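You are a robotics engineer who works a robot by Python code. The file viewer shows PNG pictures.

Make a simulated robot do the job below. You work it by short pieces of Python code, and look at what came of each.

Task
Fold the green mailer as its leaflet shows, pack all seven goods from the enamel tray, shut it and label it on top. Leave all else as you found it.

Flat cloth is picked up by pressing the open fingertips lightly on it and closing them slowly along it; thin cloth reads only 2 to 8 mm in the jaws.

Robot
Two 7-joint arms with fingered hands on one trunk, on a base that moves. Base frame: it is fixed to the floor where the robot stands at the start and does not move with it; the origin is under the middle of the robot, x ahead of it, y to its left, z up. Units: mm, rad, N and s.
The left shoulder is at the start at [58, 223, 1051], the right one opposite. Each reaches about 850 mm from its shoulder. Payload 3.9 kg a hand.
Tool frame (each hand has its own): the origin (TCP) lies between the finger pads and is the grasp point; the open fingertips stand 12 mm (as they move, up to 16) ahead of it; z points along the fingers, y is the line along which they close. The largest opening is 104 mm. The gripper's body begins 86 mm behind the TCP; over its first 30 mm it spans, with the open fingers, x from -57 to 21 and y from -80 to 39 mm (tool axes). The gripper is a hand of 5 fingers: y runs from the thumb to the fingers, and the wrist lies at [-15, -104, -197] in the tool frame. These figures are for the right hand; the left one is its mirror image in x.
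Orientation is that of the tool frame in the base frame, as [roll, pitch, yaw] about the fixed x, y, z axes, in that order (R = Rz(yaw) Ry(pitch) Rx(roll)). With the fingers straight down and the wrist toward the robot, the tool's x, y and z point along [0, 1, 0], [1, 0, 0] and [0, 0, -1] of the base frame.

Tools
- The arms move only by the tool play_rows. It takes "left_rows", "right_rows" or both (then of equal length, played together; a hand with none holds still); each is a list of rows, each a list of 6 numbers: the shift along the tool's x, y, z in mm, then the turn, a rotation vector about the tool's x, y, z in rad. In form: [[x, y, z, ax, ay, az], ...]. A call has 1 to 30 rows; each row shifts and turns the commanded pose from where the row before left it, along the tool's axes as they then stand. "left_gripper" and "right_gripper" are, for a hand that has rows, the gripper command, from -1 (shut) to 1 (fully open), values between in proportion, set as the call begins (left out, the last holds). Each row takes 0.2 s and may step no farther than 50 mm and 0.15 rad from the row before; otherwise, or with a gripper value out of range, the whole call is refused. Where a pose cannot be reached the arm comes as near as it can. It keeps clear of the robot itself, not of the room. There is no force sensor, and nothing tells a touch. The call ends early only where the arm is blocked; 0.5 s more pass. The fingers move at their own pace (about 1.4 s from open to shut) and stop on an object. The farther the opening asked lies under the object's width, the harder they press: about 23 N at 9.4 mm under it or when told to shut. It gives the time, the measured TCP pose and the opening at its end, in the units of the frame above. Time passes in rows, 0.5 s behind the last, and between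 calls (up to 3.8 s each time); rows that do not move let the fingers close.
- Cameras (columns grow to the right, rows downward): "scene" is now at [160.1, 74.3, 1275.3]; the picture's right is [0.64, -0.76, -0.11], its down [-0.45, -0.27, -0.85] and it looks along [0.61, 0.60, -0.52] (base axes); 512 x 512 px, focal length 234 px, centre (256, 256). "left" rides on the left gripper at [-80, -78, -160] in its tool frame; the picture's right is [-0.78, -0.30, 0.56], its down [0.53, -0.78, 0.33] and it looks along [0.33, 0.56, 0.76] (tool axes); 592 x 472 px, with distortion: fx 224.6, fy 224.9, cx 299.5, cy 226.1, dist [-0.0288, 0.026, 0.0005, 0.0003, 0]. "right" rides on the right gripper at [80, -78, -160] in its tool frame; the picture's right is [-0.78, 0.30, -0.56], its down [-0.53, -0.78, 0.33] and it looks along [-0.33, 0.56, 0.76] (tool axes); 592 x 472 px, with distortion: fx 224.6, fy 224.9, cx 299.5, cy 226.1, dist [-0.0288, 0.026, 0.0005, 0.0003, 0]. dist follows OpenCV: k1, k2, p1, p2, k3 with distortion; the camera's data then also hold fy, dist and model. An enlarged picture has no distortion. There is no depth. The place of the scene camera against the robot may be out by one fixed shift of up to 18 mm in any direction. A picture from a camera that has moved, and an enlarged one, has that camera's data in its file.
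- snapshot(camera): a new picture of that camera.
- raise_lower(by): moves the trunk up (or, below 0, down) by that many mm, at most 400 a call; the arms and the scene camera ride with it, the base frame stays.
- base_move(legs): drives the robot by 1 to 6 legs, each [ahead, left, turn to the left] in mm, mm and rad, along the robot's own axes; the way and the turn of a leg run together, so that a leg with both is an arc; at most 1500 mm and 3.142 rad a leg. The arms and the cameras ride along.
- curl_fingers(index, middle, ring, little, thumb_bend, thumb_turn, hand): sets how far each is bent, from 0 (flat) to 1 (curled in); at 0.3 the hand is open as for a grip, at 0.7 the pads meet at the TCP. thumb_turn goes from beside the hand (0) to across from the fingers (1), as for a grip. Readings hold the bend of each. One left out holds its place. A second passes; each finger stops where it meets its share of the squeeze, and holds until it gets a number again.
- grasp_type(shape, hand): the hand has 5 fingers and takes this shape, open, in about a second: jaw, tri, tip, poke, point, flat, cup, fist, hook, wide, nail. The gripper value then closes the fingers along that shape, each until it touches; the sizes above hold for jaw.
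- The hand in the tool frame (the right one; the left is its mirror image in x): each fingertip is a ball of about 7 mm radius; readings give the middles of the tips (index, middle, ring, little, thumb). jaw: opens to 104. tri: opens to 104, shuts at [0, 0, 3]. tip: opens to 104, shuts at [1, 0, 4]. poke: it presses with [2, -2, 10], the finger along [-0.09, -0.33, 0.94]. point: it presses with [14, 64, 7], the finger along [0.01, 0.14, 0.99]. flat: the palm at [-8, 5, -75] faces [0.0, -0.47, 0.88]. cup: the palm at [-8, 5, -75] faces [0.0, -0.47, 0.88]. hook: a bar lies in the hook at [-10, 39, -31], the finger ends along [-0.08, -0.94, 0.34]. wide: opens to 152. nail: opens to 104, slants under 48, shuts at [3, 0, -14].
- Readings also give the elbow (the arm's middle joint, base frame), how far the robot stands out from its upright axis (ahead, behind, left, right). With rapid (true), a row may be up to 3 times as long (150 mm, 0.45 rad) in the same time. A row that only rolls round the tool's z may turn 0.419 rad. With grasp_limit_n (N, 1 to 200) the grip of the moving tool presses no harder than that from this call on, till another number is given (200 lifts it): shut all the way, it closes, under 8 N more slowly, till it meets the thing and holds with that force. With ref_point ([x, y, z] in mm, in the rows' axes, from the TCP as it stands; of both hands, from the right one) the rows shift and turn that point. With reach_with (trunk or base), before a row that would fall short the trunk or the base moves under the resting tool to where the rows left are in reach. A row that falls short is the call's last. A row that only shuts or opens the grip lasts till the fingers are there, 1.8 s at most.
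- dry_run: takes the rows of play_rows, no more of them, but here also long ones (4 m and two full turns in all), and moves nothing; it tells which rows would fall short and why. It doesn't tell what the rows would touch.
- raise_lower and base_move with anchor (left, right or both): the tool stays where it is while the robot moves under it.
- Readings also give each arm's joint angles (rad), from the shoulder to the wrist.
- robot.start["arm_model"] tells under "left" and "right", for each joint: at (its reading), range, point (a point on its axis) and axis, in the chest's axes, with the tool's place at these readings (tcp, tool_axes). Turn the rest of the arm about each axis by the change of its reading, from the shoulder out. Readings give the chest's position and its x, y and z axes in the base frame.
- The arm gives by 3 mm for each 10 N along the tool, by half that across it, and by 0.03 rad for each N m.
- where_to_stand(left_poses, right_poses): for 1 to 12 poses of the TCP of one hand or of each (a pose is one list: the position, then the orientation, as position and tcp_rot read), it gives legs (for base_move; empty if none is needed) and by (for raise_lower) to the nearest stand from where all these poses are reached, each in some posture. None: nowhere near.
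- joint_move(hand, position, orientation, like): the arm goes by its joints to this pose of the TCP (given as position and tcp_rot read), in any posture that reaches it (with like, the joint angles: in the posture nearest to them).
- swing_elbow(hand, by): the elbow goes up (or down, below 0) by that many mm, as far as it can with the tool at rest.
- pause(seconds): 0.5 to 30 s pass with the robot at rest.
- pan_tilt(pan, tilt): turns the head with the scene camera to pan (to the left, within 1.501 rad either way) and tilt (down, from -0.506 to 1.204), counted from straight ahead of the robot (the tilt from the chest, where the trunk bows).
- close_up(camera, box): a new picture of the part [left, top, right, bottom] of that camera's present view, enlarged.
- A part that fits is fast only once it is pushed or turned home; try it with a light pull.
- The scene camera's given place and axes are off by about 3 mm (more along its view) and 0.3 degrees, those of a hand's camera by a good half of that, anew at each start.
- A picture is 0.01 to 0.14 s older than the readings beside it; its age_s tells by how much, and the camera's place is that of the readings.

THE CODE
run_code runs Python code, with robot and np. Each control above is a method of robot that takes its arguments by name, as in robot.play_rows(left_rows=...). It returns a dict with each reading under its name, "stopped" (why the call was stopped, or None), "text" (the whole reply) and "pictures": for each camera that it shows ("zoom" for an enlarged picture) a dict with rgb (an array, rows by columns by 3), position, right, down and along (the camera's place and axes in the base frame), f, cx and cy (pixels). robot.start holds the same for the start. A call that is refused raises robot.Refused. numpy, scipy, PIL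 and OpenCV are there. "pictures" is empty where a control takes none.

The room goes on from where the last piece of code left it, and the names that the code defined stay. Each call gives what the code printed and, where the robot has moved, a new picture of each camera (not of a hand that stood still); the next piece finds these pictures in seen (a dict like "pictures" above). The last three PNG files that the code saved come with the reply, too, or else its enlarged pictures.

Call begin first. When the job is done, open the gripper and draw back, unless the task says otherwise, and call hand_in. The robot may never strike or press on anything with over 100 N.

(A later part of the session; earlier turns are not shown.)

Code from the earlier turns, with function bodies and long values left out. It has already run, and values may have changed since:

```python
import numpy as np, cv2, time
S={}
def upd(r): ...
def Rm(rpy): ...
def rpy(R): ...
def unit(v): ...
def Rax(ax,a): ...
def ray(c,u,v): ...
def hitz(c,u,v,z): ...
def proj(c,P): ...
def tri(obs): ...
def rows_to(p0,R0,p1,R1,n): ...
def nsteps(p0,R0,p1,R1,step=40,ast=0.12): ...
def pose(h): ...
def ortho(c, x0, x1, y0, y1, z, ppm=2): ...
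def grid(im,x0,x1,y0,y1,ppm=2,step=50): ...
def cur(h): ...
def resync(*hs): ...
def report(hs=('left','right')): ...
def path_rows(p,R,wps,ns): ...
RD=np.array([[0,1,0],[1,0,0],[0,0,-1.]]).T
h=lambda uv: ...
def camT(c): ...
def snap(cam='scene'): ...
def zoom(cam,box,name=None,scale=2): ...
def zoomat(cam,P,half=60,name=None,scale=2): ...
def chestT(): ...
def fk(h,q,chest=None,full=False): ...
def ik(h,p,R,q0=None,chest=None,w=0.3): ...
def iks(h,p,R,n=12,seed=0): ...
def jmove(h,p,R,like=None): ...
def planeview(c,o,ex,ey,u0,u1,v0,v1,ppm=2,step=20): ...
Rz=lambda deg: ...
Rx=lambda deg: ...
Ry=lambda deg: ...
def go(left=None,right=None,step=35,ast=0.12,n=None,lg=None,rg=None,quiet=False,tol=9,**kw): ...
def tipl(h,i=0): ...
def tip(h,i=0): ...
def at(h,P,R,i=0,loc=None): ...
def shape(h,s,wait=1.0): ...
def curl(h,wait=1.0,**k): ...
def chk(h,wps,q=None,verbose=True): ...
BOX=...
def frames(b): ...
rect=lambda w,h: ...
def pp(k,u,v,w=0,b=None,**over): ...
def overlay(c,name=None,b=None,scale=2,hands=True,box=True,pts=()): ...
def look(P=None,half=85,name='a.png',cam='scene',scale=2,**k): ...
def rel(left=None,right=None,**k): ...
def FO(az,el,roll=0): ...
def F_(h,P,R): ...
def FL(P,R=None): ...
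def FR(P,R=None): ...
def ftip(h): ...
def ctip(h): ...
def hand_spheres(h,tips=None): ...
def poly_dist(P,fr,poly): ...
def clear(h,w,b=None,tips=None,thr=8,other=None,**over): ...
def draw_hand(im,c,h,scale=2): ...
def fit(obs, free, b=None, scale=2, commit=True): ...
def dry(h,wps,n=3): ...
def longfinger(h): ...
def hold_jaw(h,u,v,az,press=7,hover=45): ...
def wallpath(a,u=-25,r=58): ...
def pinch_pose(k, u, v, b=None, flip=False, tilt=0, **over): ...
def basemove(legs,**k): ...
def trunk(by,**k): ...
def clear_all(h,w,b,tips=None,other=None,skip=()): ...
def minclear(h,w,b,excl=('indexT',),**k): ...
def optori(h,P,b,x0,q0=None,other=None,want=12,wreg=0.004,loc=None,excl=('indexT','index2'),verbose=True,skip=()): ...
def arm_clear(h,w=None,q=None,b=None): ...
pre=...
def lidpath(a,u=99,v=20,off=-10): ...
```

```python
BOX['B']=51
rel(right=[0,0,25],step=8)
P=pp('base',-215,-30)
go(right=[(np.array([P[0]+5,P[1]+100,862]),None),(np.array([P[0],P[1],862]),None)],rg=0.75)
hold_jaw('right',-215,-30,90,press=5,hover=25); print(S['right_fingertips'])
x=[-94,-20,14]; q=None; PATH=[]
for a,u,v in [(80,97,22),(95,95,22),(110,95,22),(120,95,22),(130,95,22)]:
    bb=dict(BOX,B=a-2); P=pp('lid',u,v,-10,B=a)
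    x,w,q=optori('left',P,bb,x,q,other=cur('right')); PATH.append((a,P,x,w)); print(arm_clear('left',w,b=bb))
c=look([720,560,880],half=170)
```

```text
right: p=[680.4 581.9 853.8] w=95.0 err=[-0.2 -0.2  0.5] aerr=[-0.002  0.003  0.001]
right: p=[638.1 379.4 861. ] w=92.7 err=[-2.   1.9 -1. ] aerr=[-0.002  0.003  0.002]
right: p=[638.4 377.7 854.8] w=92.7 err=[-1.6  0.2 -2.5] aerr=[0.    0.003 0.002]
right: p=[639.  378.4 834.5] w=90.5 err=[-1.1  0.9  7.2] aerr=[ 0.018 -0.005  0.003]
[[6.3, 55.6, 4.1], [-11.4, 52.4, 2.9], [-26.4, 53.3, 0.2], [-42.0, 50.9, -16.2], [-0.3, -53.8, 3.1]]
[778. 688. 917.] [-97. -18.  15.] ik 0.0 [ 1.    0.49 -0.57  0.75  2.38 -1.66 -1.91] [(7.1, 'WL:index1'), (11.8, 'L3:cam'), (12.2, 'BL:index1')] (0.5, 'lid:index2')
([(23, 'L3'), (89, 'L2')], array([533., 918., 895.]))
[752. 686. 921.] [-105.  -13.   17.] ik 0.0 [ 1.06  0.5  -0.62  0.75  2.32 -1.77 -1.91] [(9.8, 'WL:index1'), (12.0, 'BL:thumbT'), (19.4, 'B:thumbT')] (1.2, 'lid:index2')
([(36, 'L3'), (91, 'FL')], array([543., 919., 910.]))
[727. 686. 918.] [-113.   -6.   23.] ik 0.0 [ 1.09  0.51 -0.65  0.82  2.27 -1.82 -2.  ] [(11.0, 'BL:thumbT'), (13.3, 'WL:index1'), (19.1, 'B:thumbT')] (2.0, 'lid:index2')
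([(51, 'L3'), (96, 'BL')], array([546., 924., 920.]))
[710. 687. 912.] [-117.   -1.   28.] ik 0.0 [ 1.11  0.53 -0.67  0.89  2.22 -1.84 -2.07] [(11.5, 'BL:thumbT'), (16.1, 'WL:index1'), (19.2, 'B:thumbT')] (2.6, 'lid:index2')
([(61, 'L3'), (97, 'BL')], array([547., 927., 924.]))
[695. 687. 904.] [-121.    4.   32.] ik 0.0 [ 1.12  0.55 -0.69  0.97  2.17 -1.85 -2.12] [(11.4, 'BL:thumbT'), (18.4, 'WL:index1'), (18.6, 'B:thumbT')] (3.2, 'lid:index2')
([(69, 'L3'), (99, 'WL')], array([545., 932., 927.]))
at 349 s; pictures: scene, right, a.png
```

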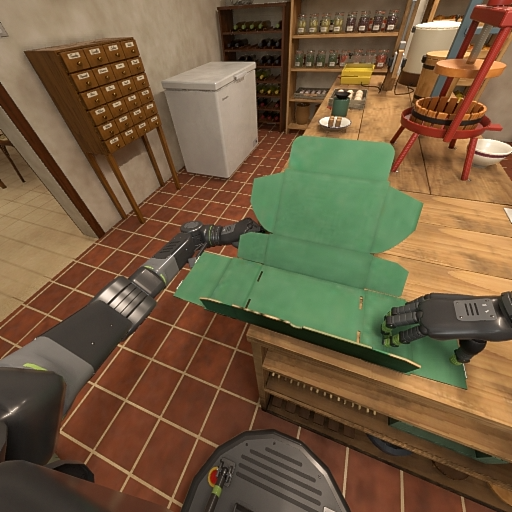

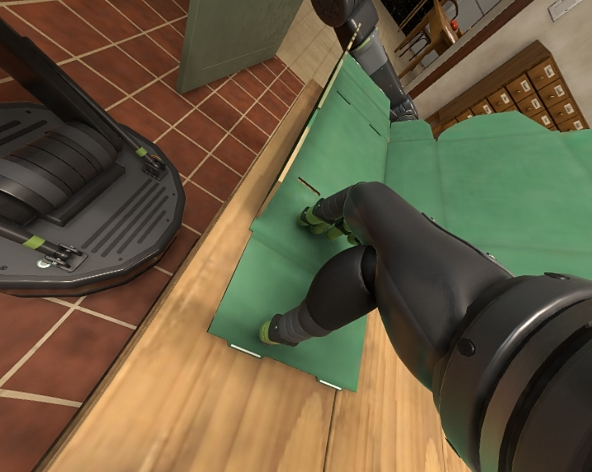

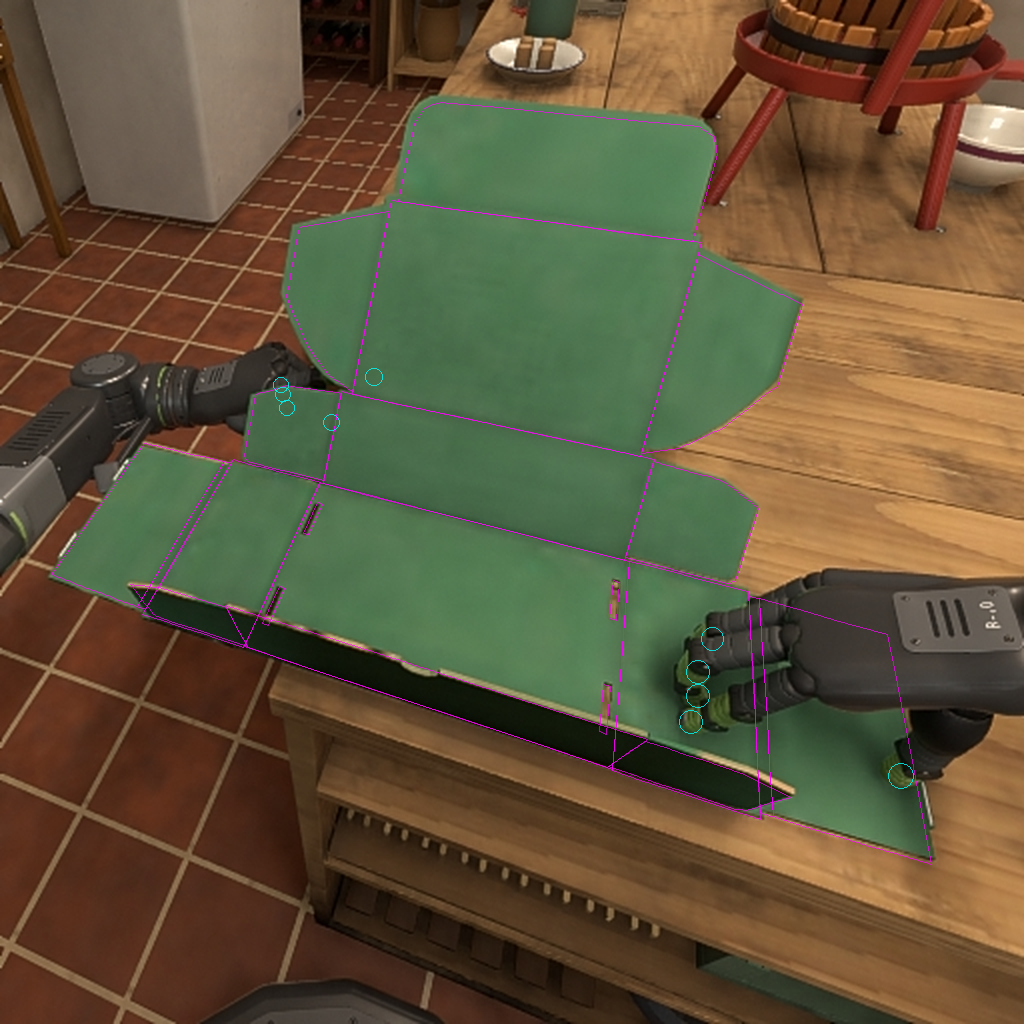

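```python
def lidpath(a,u=96,v=21,off=-10):
    A=[0,20,50,80,95,110,120,135]
    az=np.interp(a,A,[-71,-74,-84,-96,-104,-111,-115,-119]); el=np.interp(a,A,[-9,-15,-22,-19,-13,-6,-1,5]); ro=np.interp(a,A,[0,0,6,14,17,23,28,33])
    return FL(pp('lid',u,v,off,B=a),FO(az,el,ro))
print(dry('left',[lidpath(a) for a in (50,65,80,95,110,125)],n=2))
go(left=[lidpath(a) for a in (50,65,80,90,100)],step=7)
go(left=[lidpath(a) for a in (110,118,125)],step=6); print(tipl('left'))
c=look([700,580,900],half=180,b=dict(BOX,B=122))
go(left=[lidpath(a) for a in (115,100,85,72)],step=8)
c2=look([720,580,900],half=180,b=dict(BOX,B=88),name='b.png')
```

```text
every row is in reach
left: p=[790.2 720.6 841.4] w=51.2 err=[-2.   0.3  2.6] aerr=[0.004 0.009 0.006]
left: p=[773.1 719.5 847.7] w=51.2 err=[-1.4 -0.5  2.2] aerr=[0.002 0.011 0.   ]
[-14.3  96.9 -24.5]
left: p=[818.7 715.6 822.3] w=50.9 err=[-1.3 -0.1  1.6] aerr=[ 0.001  0.003 -0.002]
at 356 s; pictures: scene, left, a.png, b.png
```

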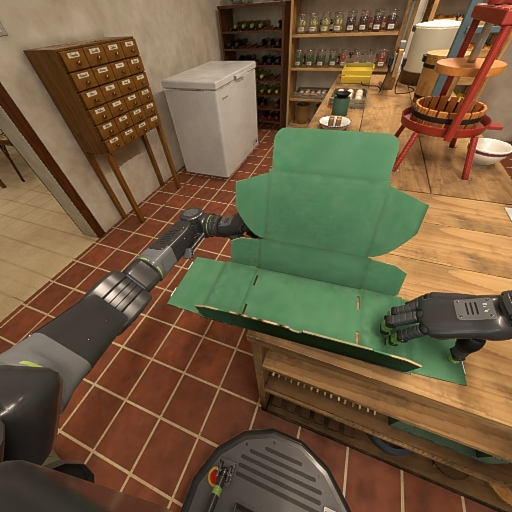

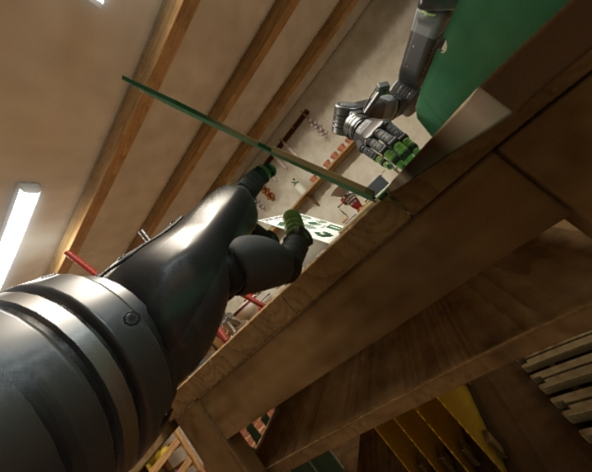

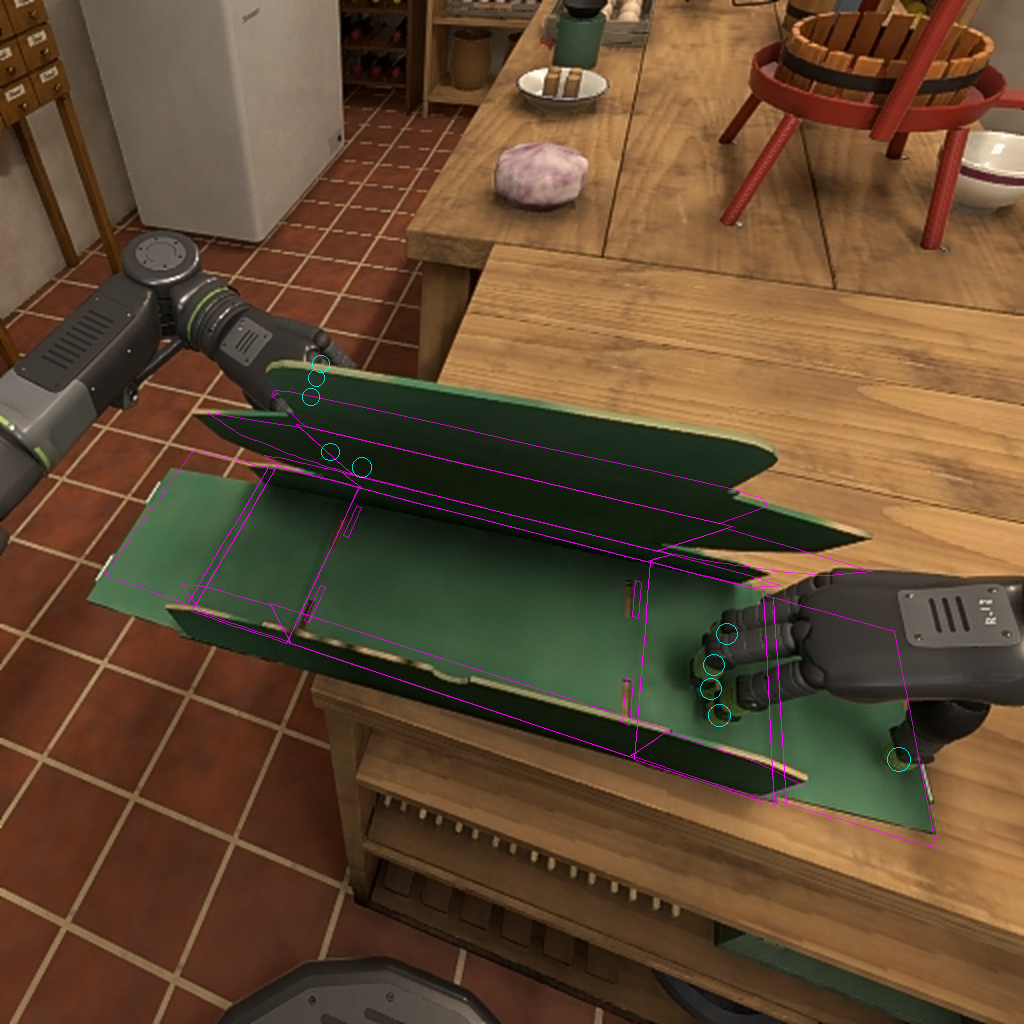

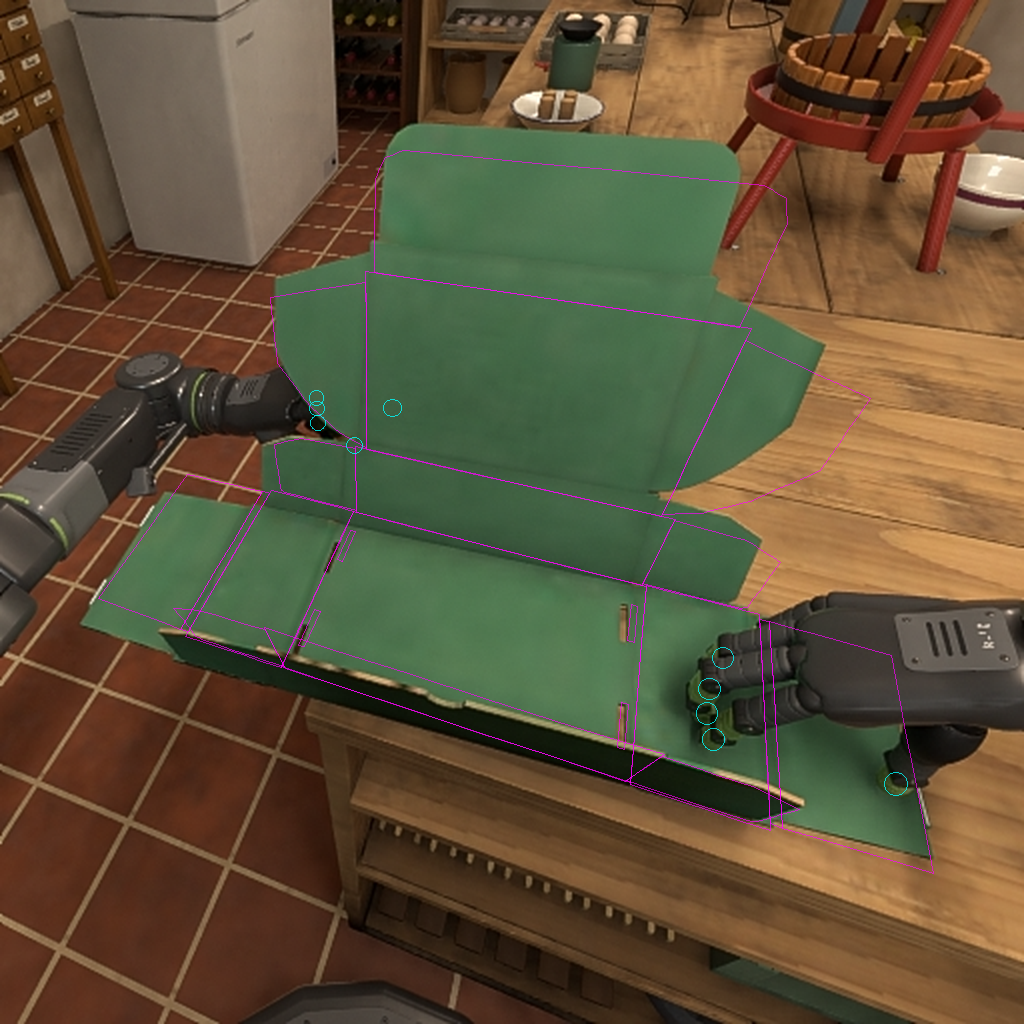

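```python
obs=[(c2,(302,636),'base',112,-41),(c2,(331,557),'base',112,41),(c2,(624,622),'base',-112,41),(c2,(258,647),'F',116.2,78.5),(c2,(664,752),'F',-116.2,78.5),
(c2,(372,241),'lid',107.5,148.5),(c2,(716,275),'lid',-107.5,148.5),(c2,(648,492),'lid',-107.5,0),(c2,(82,623),'L3',-71.5,76),(c2,(932,858),'R3',-71.5,76)]
b=fit(obs,['x','y','yaw','F','B','lid'])
obs=[(c,(195,413),'WL',119,68.5),(c,(872,536),'WR',119,68.5),(c,(768,574),'BR',59,71.5),(c,(731,491),'lid',-107.5,148.5)]
fit(obs,['B','lid'],b=dict(BOX,B=115),commit=False)
```

```text
{'x': 666.5, 'y': 596.42, 'yaw': 2.55, 'F': 80.41, 'B': 69.1, 'lid': 0.5} res mm [4.  3.  1.4 1.2 1.3 3.8 4.1 1.6 1.1 2.7]
{'B': 120.09, 'lid': -2.94} res mm [2.2 2.9 0.8 1.3]
at 356 s; pictures: none, as the robot has not moved
```

```python
go(left=[lidpath(60)],step=8)
upd(robot.pan_tilt(pan=0,tilt=0.7))
c=look([720,580,900],half=170,name='a.png')
cl=zoom('left',[100,20,500,340]); overlay(cl,'b.png')
```

```text
left: p=[817.8 728.1 811. ] w=50.3 err=[-1.4  1.   2.3] aerr=[0.002 0.003 0.001]
at 359 s; pictures: scene, left, a.png, b.png
```

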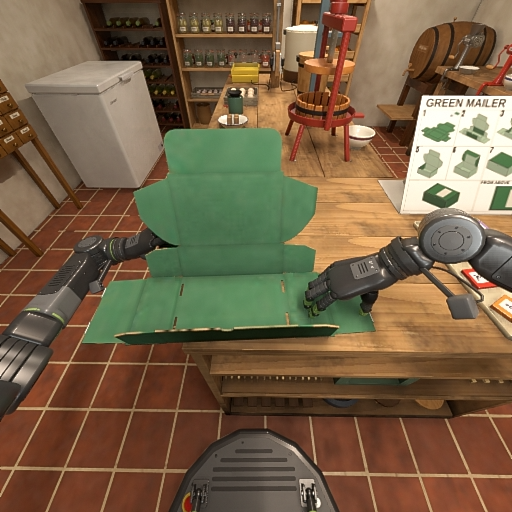

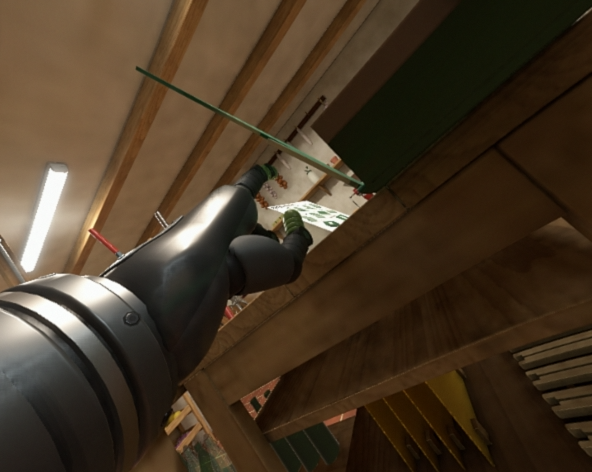

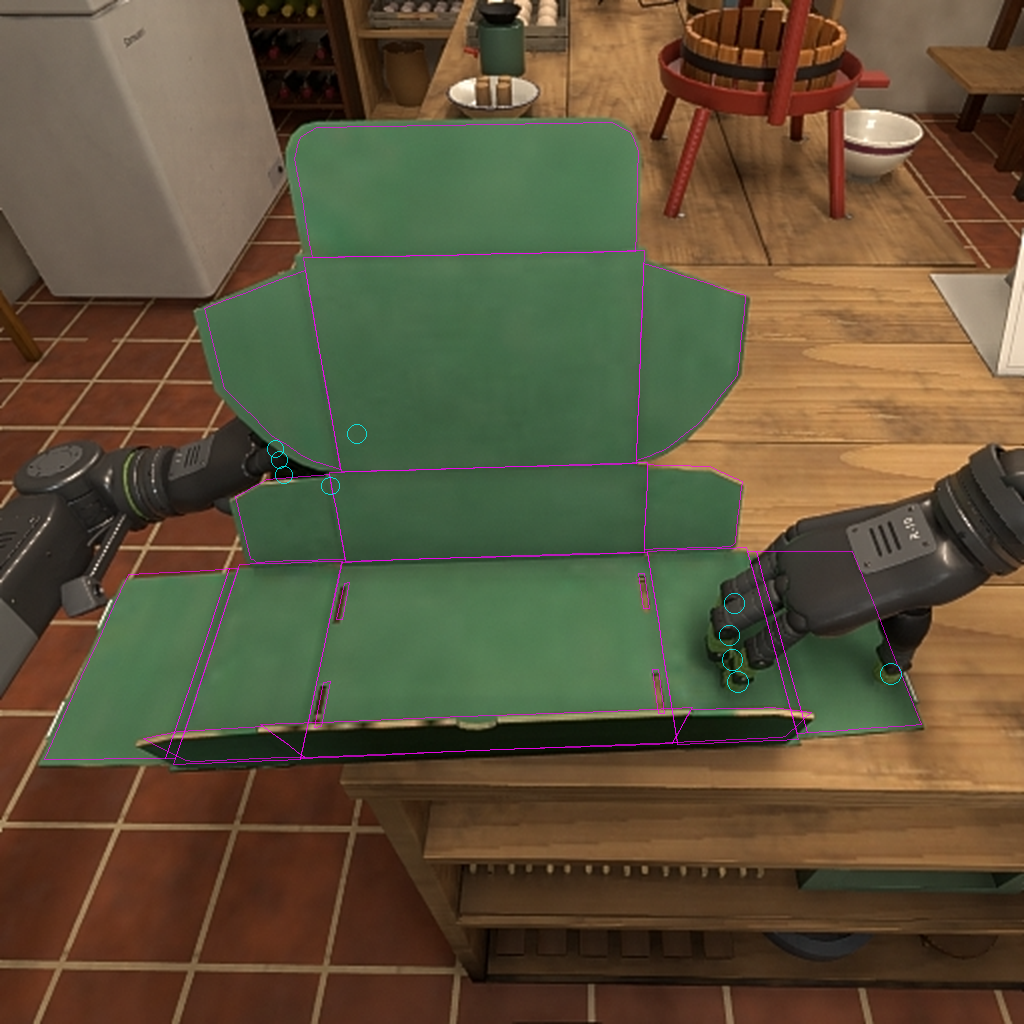

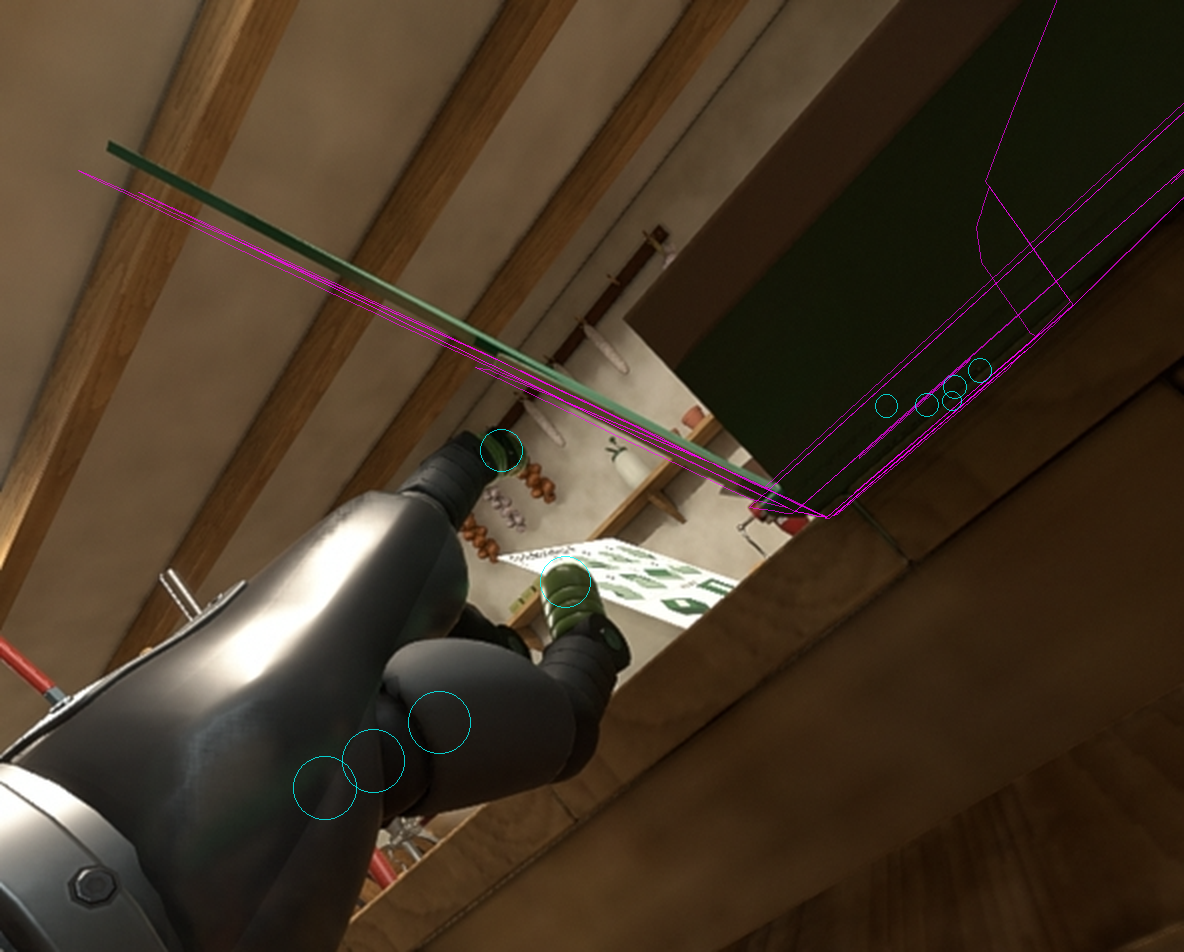

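```python
rel(left=[0,60,0],step=10)
c=look([720,580,900],half=170,name='a.png')
cl=zoom('left',[100,20,500,340]); overlay(cl,'b.png')
```

```text
left: p=[817.6 786.5 811.7] w=50.3 err=[-1.6 -0.6  3. ] aerr=[ 0.002  0.002 -0.   ]
at 360 s; pictures: scene, left, a.png, b.png
```

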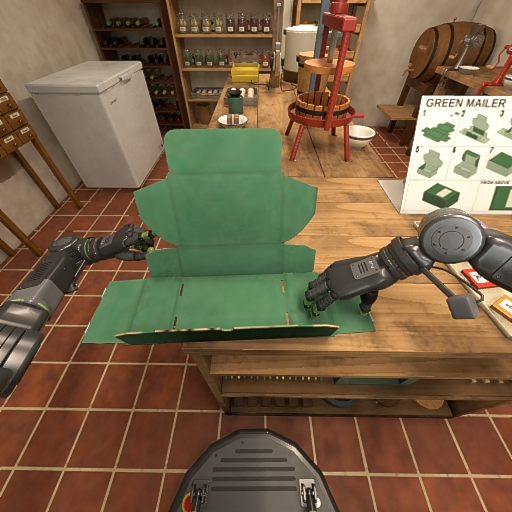

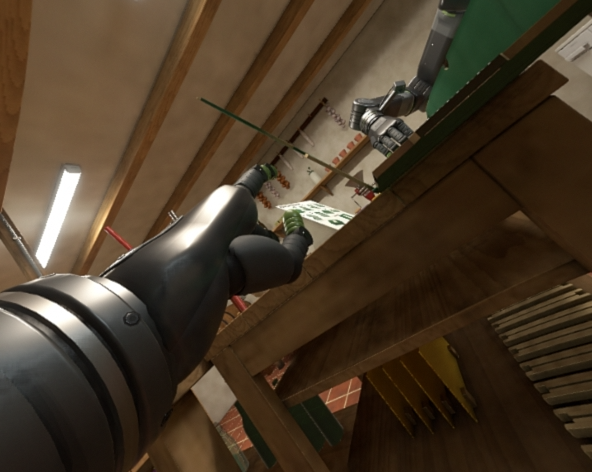

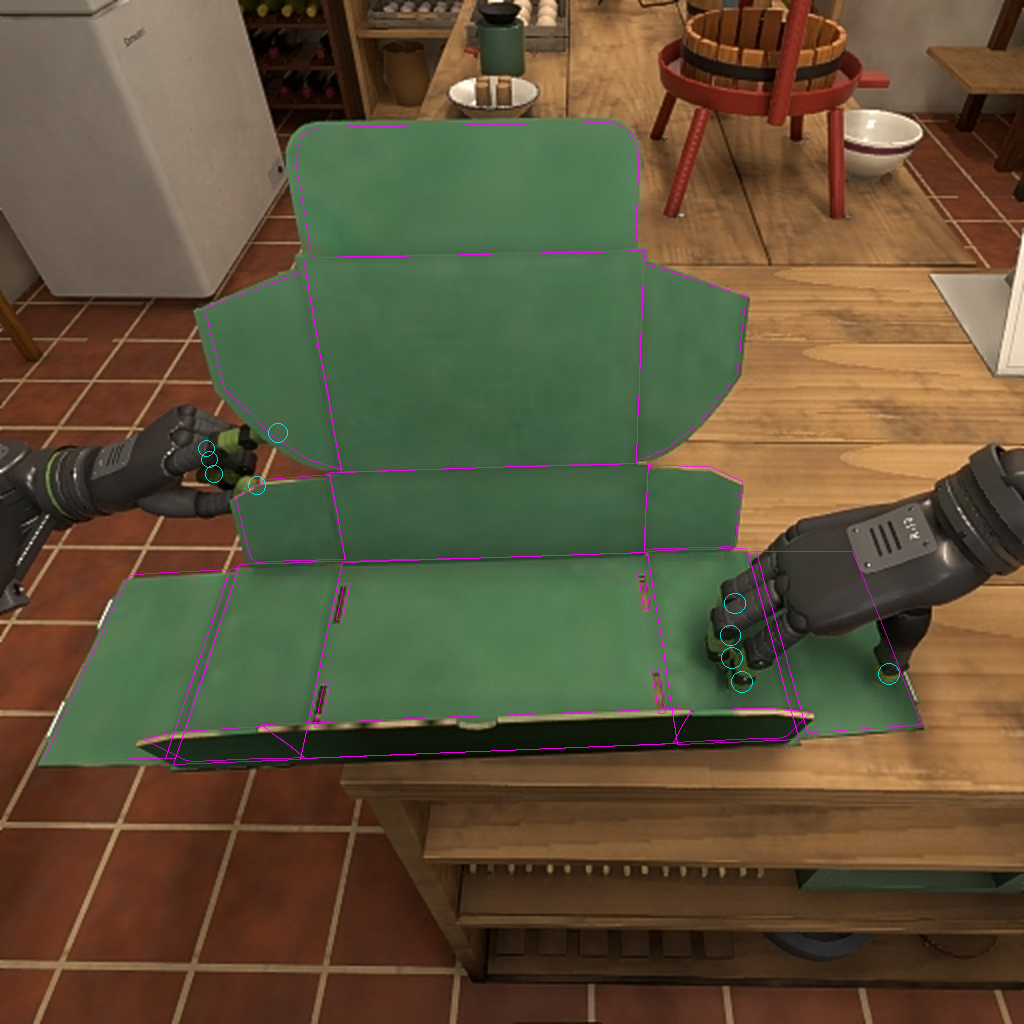

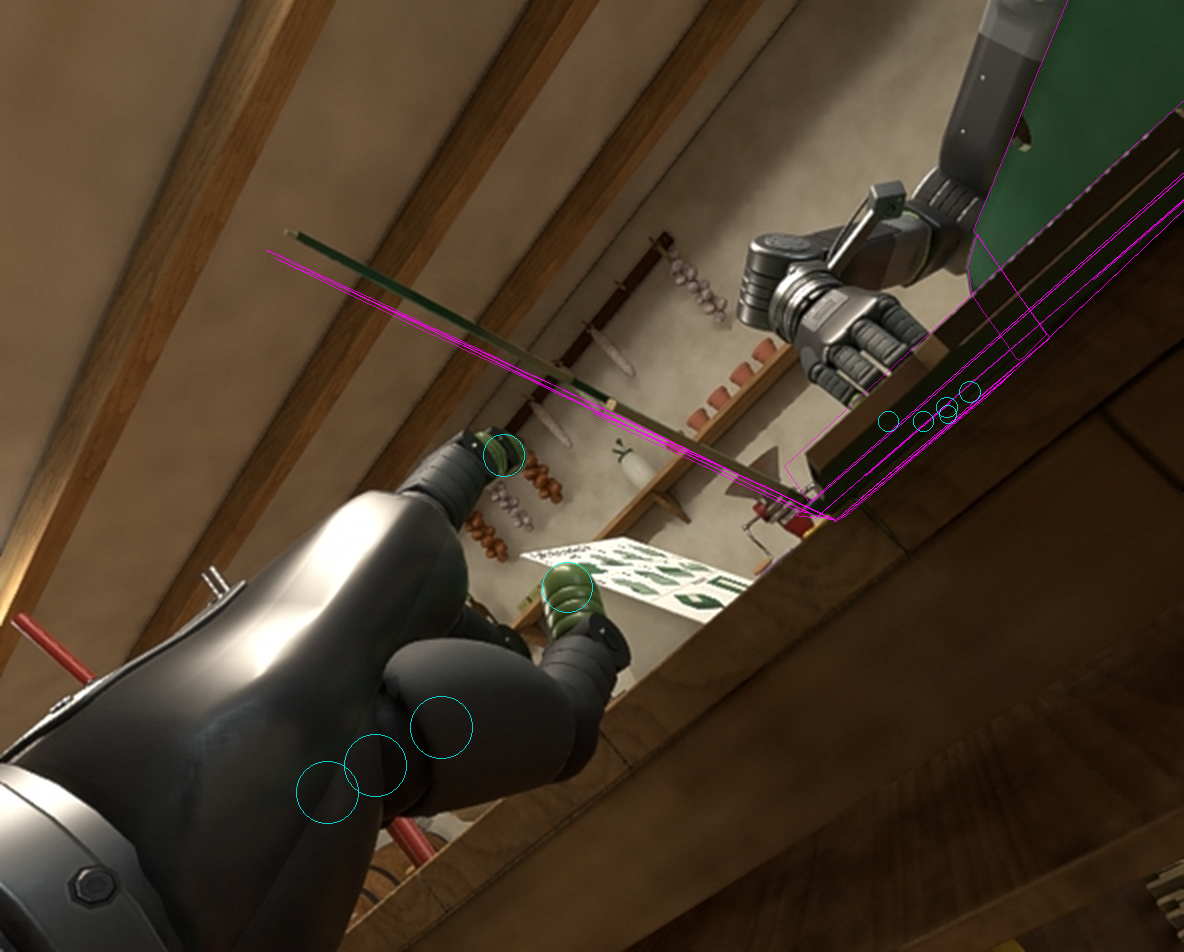

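```python
obs=[(c,(320,704),'base',112,-41),(c,(341,603),'base',112,41),(c,(644,593),'base',-112,41),(c,(658,692),'base',-112,-41),(c,(259,728),'F',116.2,78.5),(c,(690,712),'F',-116.2,78.5),
(c,(298,255),'lid',107.5,148.5),(c,(645,250),'lid',-107.5,148.5),(c,(40,764),'L3',-71.5,76),(c,(923,727),'R3',-71.5,76)]
b=fit(obs,['x','y','yaw','F','B'])
rel(right=[0,0,-1.5])
def lidp2(a,v): 
    A=[50,80,95,110,120,140]
    az=np.interp(a,A,[-84,-95,-103,-110,-114,-120]); el=np.interp(a,A,[-15,-12,-9,-4,1,8]); ro=np.interp(a,A,[6,14,17,23,28,35])
    return FL(pp('lid',94,v,-10,B=a),FO(az+BOX['yaw'],el,ro))
sq=[(62,50),(75,52),(88,50),(100,42),(112,33),(124,24),(136,15)]
for a,v in sq: print(a,minclear('left',lidp2(a,v),dict(BOX,B=max(a-3,71)),excl=('indexT','index2')),arm_clear('left',lidp2(a,v)))
w0=lidp2(62,50); w00=(w0[0]+[0,60,0],w0[1])
print(dry('left',[w00]+[lidp2(*s) for s in sq],n=2))
```

```text
{'x': 665.11, 'y': 597.45, 'yaw': 2.58, 'F': 79.97, 'B': 69.4} res mm [1.5 0.7 1.1 0.9 0.5 0.7 3.2 1.9 1.4 1.3]
right: p=[638.8 378.7 834.5] w=93.0 err=[-1.3  1.2  8.7] aerr=[ 0.01  -0.007  0.006]
62 [(24.9, 'WL:index1'), (26.4, 'L3:cam'), (35.5, 'lid:index1')] ([(44, 'L3'), (111, 'L2')], array([509., 949., 890.]))
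75 [(1.3, 'WL:index1'), (17.0, 'BL:thumbT'), (21.8, 'lid:index1')] ([(57, 'L3'), (118, 'BL')], array([504., 958., 894.]))
88 [(4.0, 'WL:index1'), (12.1, 'BL:thumbT'), (20.4, 'B:thumbT')] ([(64, 'L3'), (118, 'BL')], array([504., 963., 898.]))
100 [(7.6, 'WL:index1'), (9.1, 'BL:thumbT'), (19.2, 'B:thumbT')] ([(66, 'L3'), (114, 'BL')], array([506., 963., 901.]))
112 [(8.9, 'BL:thumbT'), (11.2, 'WL:index1'), (19.0, 'B:thumbT')] ([(68, 'L3'), (110, 'BL')], array([508., 963., 904.]))
124 [(9.3, 'BL:thumbT'), (14.6, 'WL:index1'), (18.8, 'B:thumbT')] ([(71, 'L3'), (100, 'WL')], array([510., 963., 907.]))
136 [(7.5, 'BL:thumbT'), (16.4, 'B:thumbT'), (17.6, 'WL:index1')] ([(69, 'L3'), (89, 'WL')], array([512., 961., 907.]))
every row is in reach
at 361 s; pictures: scene
```

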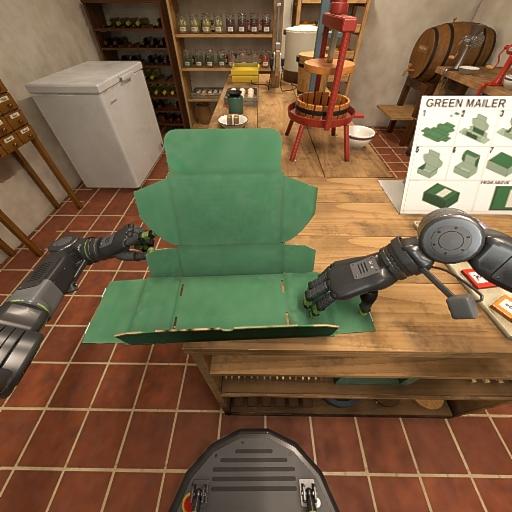

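```python
go(left=[w00,w0],step=15)
go(left=[lidp2(*s) for s in sq[1:]],step=6); print(tipl('left'))
c=look([700,580,900],half=180,b=dict(BOX,B=133))
go(left=[lidp2(a,25) for a in (125,110,95,80,68)],step=7)
c2=look([720,580,900],half=180,b=dict(BOX,B=86),name='b.png')
```

```text
left: p=[826.3 739.2 841.5] w=50.3 err=[-0.9  0.1  0.6] aerr=[ 0.003  0.006 -0.   ]
left: p=[753.9 727.  842.6] w=49.7 err=[-2.4 -0.5  2.3] aerr=[0.002 0.008 0.003]
[-10.1  94.3 -22.3]
left: p=[809.4 738.2 826.2] w=50.4 err=[-0.7 -0.2  1. ] aerr=[ 0.001  0.005 -0.002]
at 370 s; pictures: scene, right, left, a.png, b.png
```

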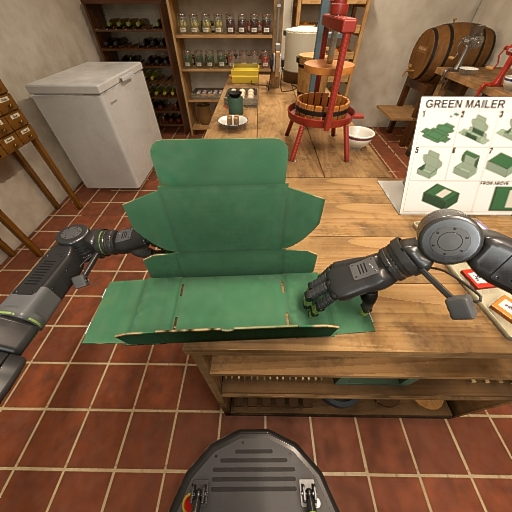

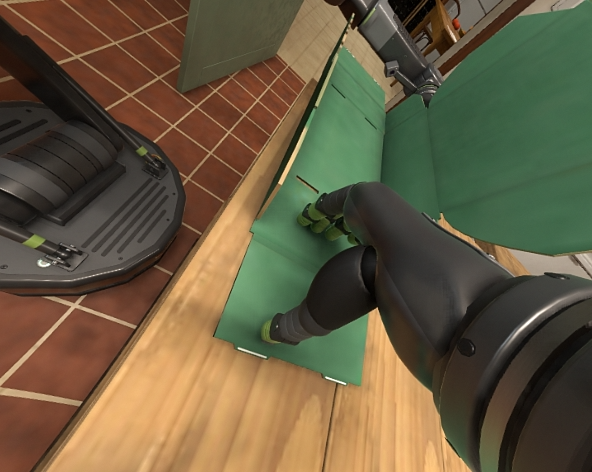

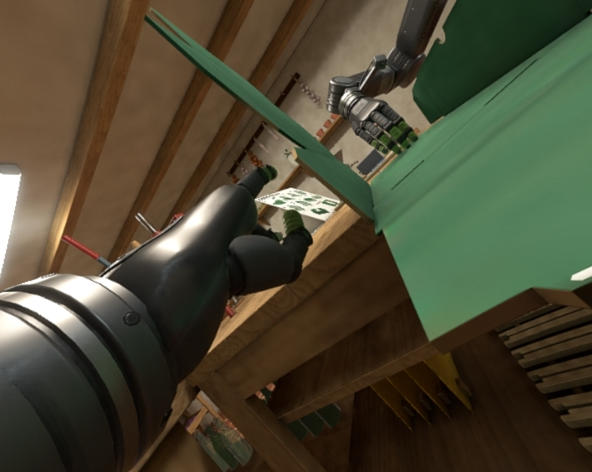

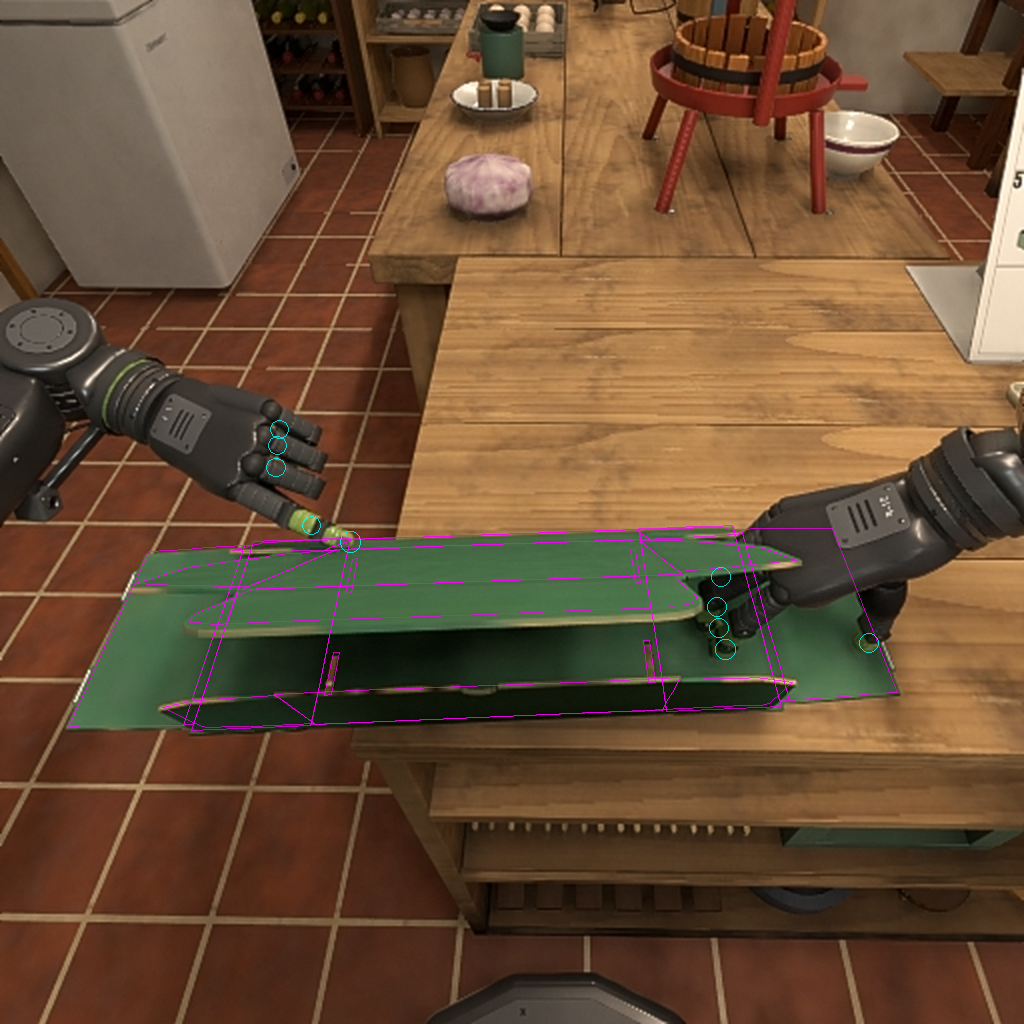

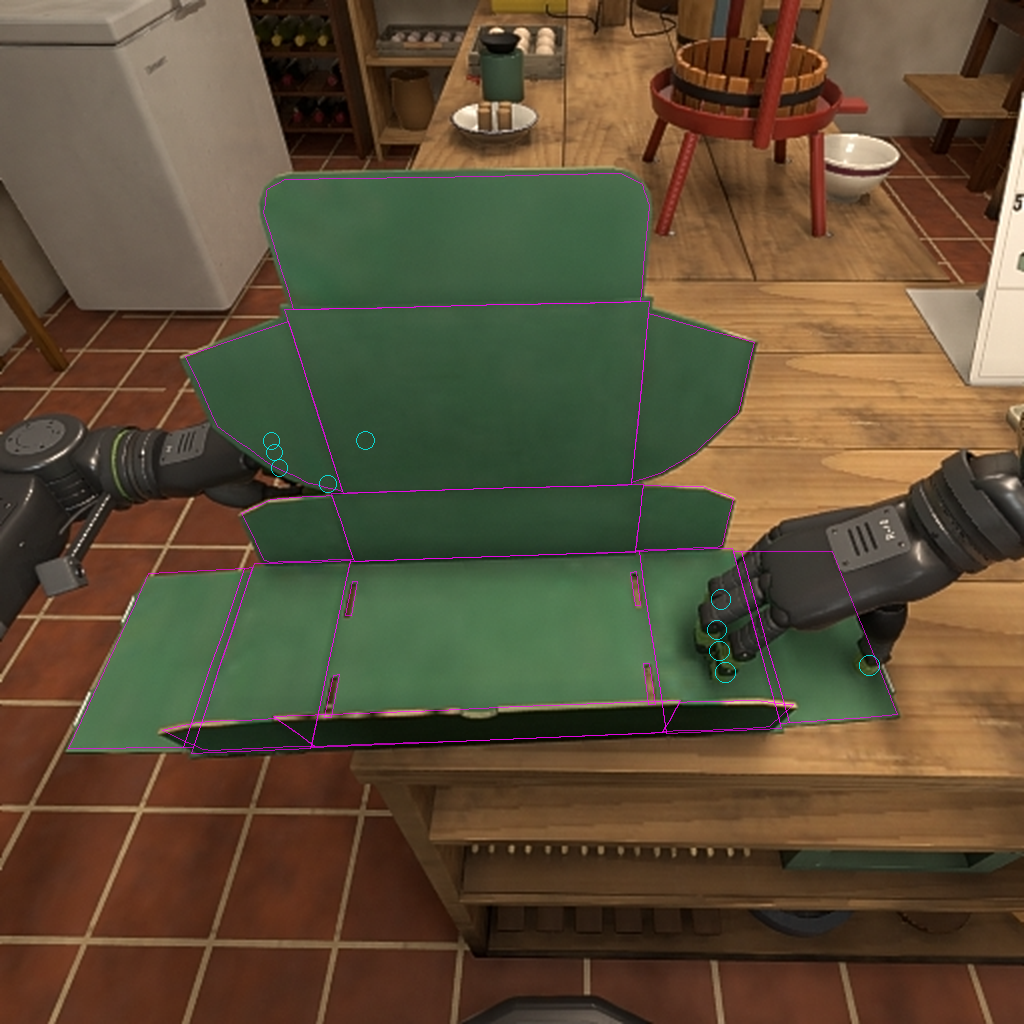

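```python
BOX['B']=86
rel(left=[0,130,10],step=20)
go(left=[FL([760,880,990],FO(-70,15,0)),FL([600,800,1000],FO(-50,25,-45))])
rel(right=[0,0,25],step=8)
P=pp('base',-10,8)
go(right=[(np.array([P[0]-15,P[1]-170,862]),None),(np.array([P[0],P[1],862]),Rz(90+BOX['yaw'])@RD)],rg=1)
hold_jaw('right',-10,8,90,press=4,hover=25)
def wallL(a,u=30,r=58):
    return FL(pp('F',u,r,-9.5,F=a),FO(-50+0.1*a,-5+0.25*a,-90))
for a in (60,90,110,131):
    print(a,minclear('left',wallL(a),dict(BOX,F=max(a-3,80)),other=cur('right'),excl=('indexT','index2')),minclear('right',cur('right'),dict(BOX,F=max(a-3,80)),skip=('base',),excl=('indexT','index2','middleT','middle2','ringT','thumbT','thumb2','ring2'))[:2])
print(dry('left',[FL([520,680,930],FO(-45,15,-90))]+[wallL(a) for a in (55,90,131)]))
c=look([700,580,900],half=180)
```

```text
left: p=[809.4 868.4 836.5] w=51.6 err=[-0.7 -0.   1.3] aerr=[ 0.002  0.003 -0.002]
left: p=[506.7 830.7 969.8] w=51.1 err=[-4.7 -0.7  3. ] aerr=[0.001 0.001 0.004]
right: p=[640.  378.5 849.7] w=90.8 err=[-0.   1.  -1.1] aerr=[-0.004  0.     0.004]
right: p=[674.1 587.2 860. ] w=101.4 err=[ 0.5 -0.7 -2. ] aerr=[ 0.001 -0.001  0.003]
right: p=[674.1 586.9 856.8] w=101.4 err=[ 0.5 -0.9 -0.5] aerr=[-0.003 -0.001  0.002]
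right: p=[673.9 589.3 834. ] w=100.7 err=[0.3 1.5 5.7] aerr=[ 0.017 -0.005 -0.   ]
60 [(47.6, 'F:index1'), (61.8, 'table:index1'), (70.0, 'FL:index1')] [(17.8, 'lid:palm'), (19.2, 'WR:wrist')]
90 [(26.9, 'F:index1'), (57.0, 'FL:index1'), (65.3, 'table:index1')] [(17.8, 'lid:palm'), (19.2, 'WR:wrist')]
110 [(30.7, 'F:index1'), (61.7, 'table:little1'), (62.0, 'FL:index1')] [(17.8, 'lid:palm'), (19.2, 'WR:wrist')]
131 [(32.6, 'F:index1'), (49.7, 'table:little1'), (60.0, 'base:index1')] [(17.8, 'lid:palm'), (19.2, 'WR:wrist')]
left hand would fall short: row 1, 2, 3, 4, 5, 6, 7, 8, 9, 10, 11, 12 (row 1: joint 4 at its end (1 is at the shoulder); short by 6.0 mm and 0.017 rad; the last pose is in reach with the trunk moved by 100.0 mm; with reach_with the robot looks for a place from which the rows are in reach)
at 383 s; pictures: scene, right, left, a.png
```

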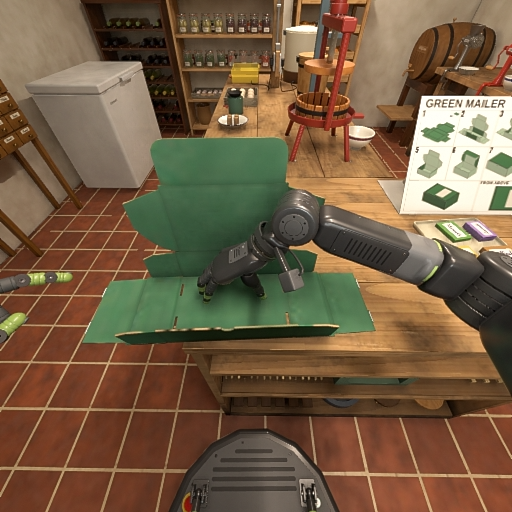

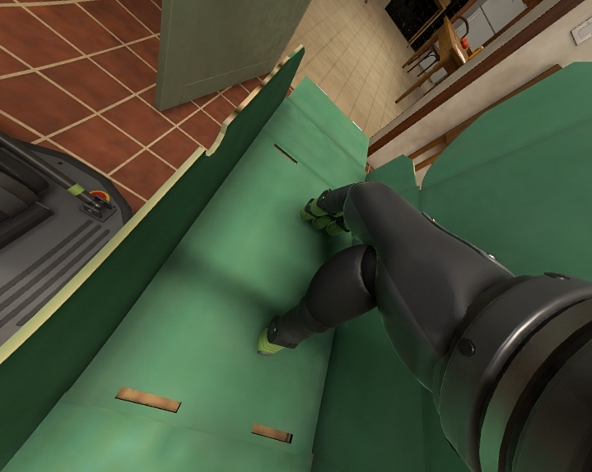

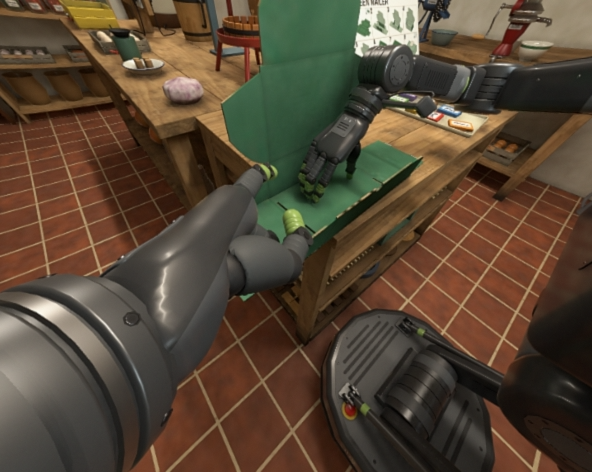

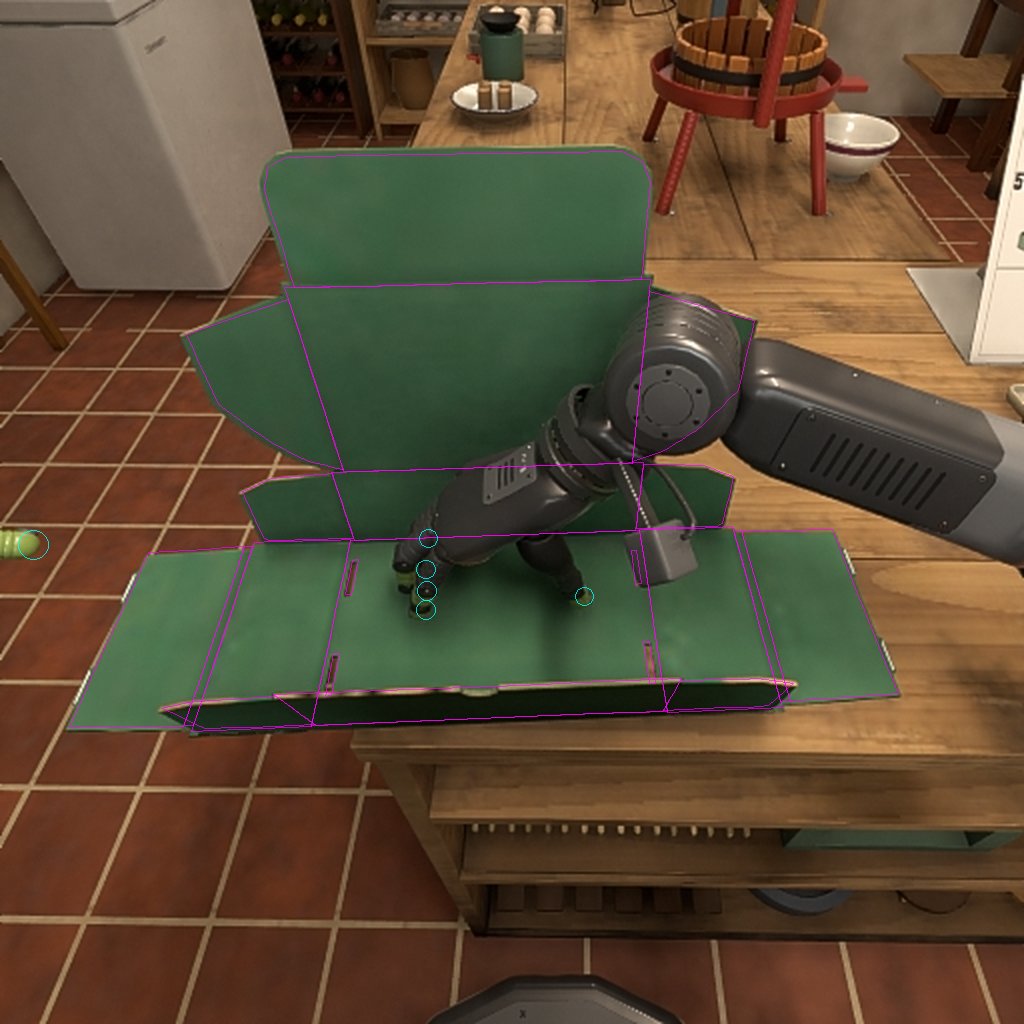

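```python
exec(open('/workdir/lib6.py').read().replace('max(260-L,0)','max(290-L,0)'))
x=[-70,0,-90]; q=None; PF=[]
for a in (55,80,100,115,130):
    bb=dict(BOX,F=max(a-3,80)); P=pp('F',45,58,-9.5,F=a)
    x,w,q=optori('left',P,bb,x,q,other=cur('right'),want=10); PF.append((a,P,x,w)); print(arm_clear('left',w,b=bb))
pre=FL(PF[0][1]+[-10,110,40],FO(*PF[0][2]))
print(dry('left',[pre]+[p[3] for p in PF]))
```

```text
[545. 637. 864.] [-70.   0. -90.] ik 0.0 [-0.31  1.26 -0.38  2.25  2.83 -0.73 -0.63] [(37.0, 'F:index1'), (43.7, 'FL:index1'), (46.1, 'table:index1')] (27.5, 'F:index2')
([(69, 'L3'), (99, 'L2')], array([ 270., 1082.,  969.]))
[567. 638. 877.] [-70.   0. -90.] ik 0.0 [-0.21  1.26 -0.39  2.24  2.82 -0.73 -0.54] [(13.4, 'F:index1'), (21.1, 'FL:index1'), (33.5, 'L:palm')] (3.9, 'F:index2')
([(51, 'L3'), (85, 'L2')], array([ 281., 1083.,  967.]))
[587. 639. 881.] [-70.   0. -90.] ik 0.0 [-0.1   1.24 -0.43  2.2   2.79 -0.74 -0.45] [(10.0, 'F:index1'), (13.4, 'FL:palm'), (13.8, 'L:palm')] (0.8, 'F:index2')
([(33, 'L3'), (73, 'L2')], array([ 294., 1081.,  962.]))
[602. 640. 878.] [-65.   2. -92.] ik 0.0 [-0.12  1.25 -0.43  2.24  2.81 -0.63 -0.42] [(9.8, 'L:palm'), (11.0, 'FL:palm'), (12.5, 'F:index1')] (1.5, 'F:index2')
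([(40, 'L3'), (74, 'L2')], array([ 291., 1081.,  962.]))
[616. 640. 872.] [-59.   5. -95.] ik 0.0 [-0.14  1.26 -0.43  2.31  2.83 -0.46 -0.38] [(9.7, 'L:palm'), (11.5, 'FL:palm'), (15.1, 'F:index1')] (2.2, 'F:index2')
([(55, 'L3'), (78, 'L2')], array([ 287., 1082.,  963.]))
left hand would fall short: row 4, 5, 6, 7, 8, 9, 10, 11, 12, 13, 14, 15, 16, 17, 18 (row 4: joint 3, 5 at its end (1 is at the shoulder); short by 25.0 mm and 0.0 rad; another posture of the arm reaches the last pose; with reach_with the robot looks for a place from which the rows are in reach)
at 383 s; pictures: scene
```

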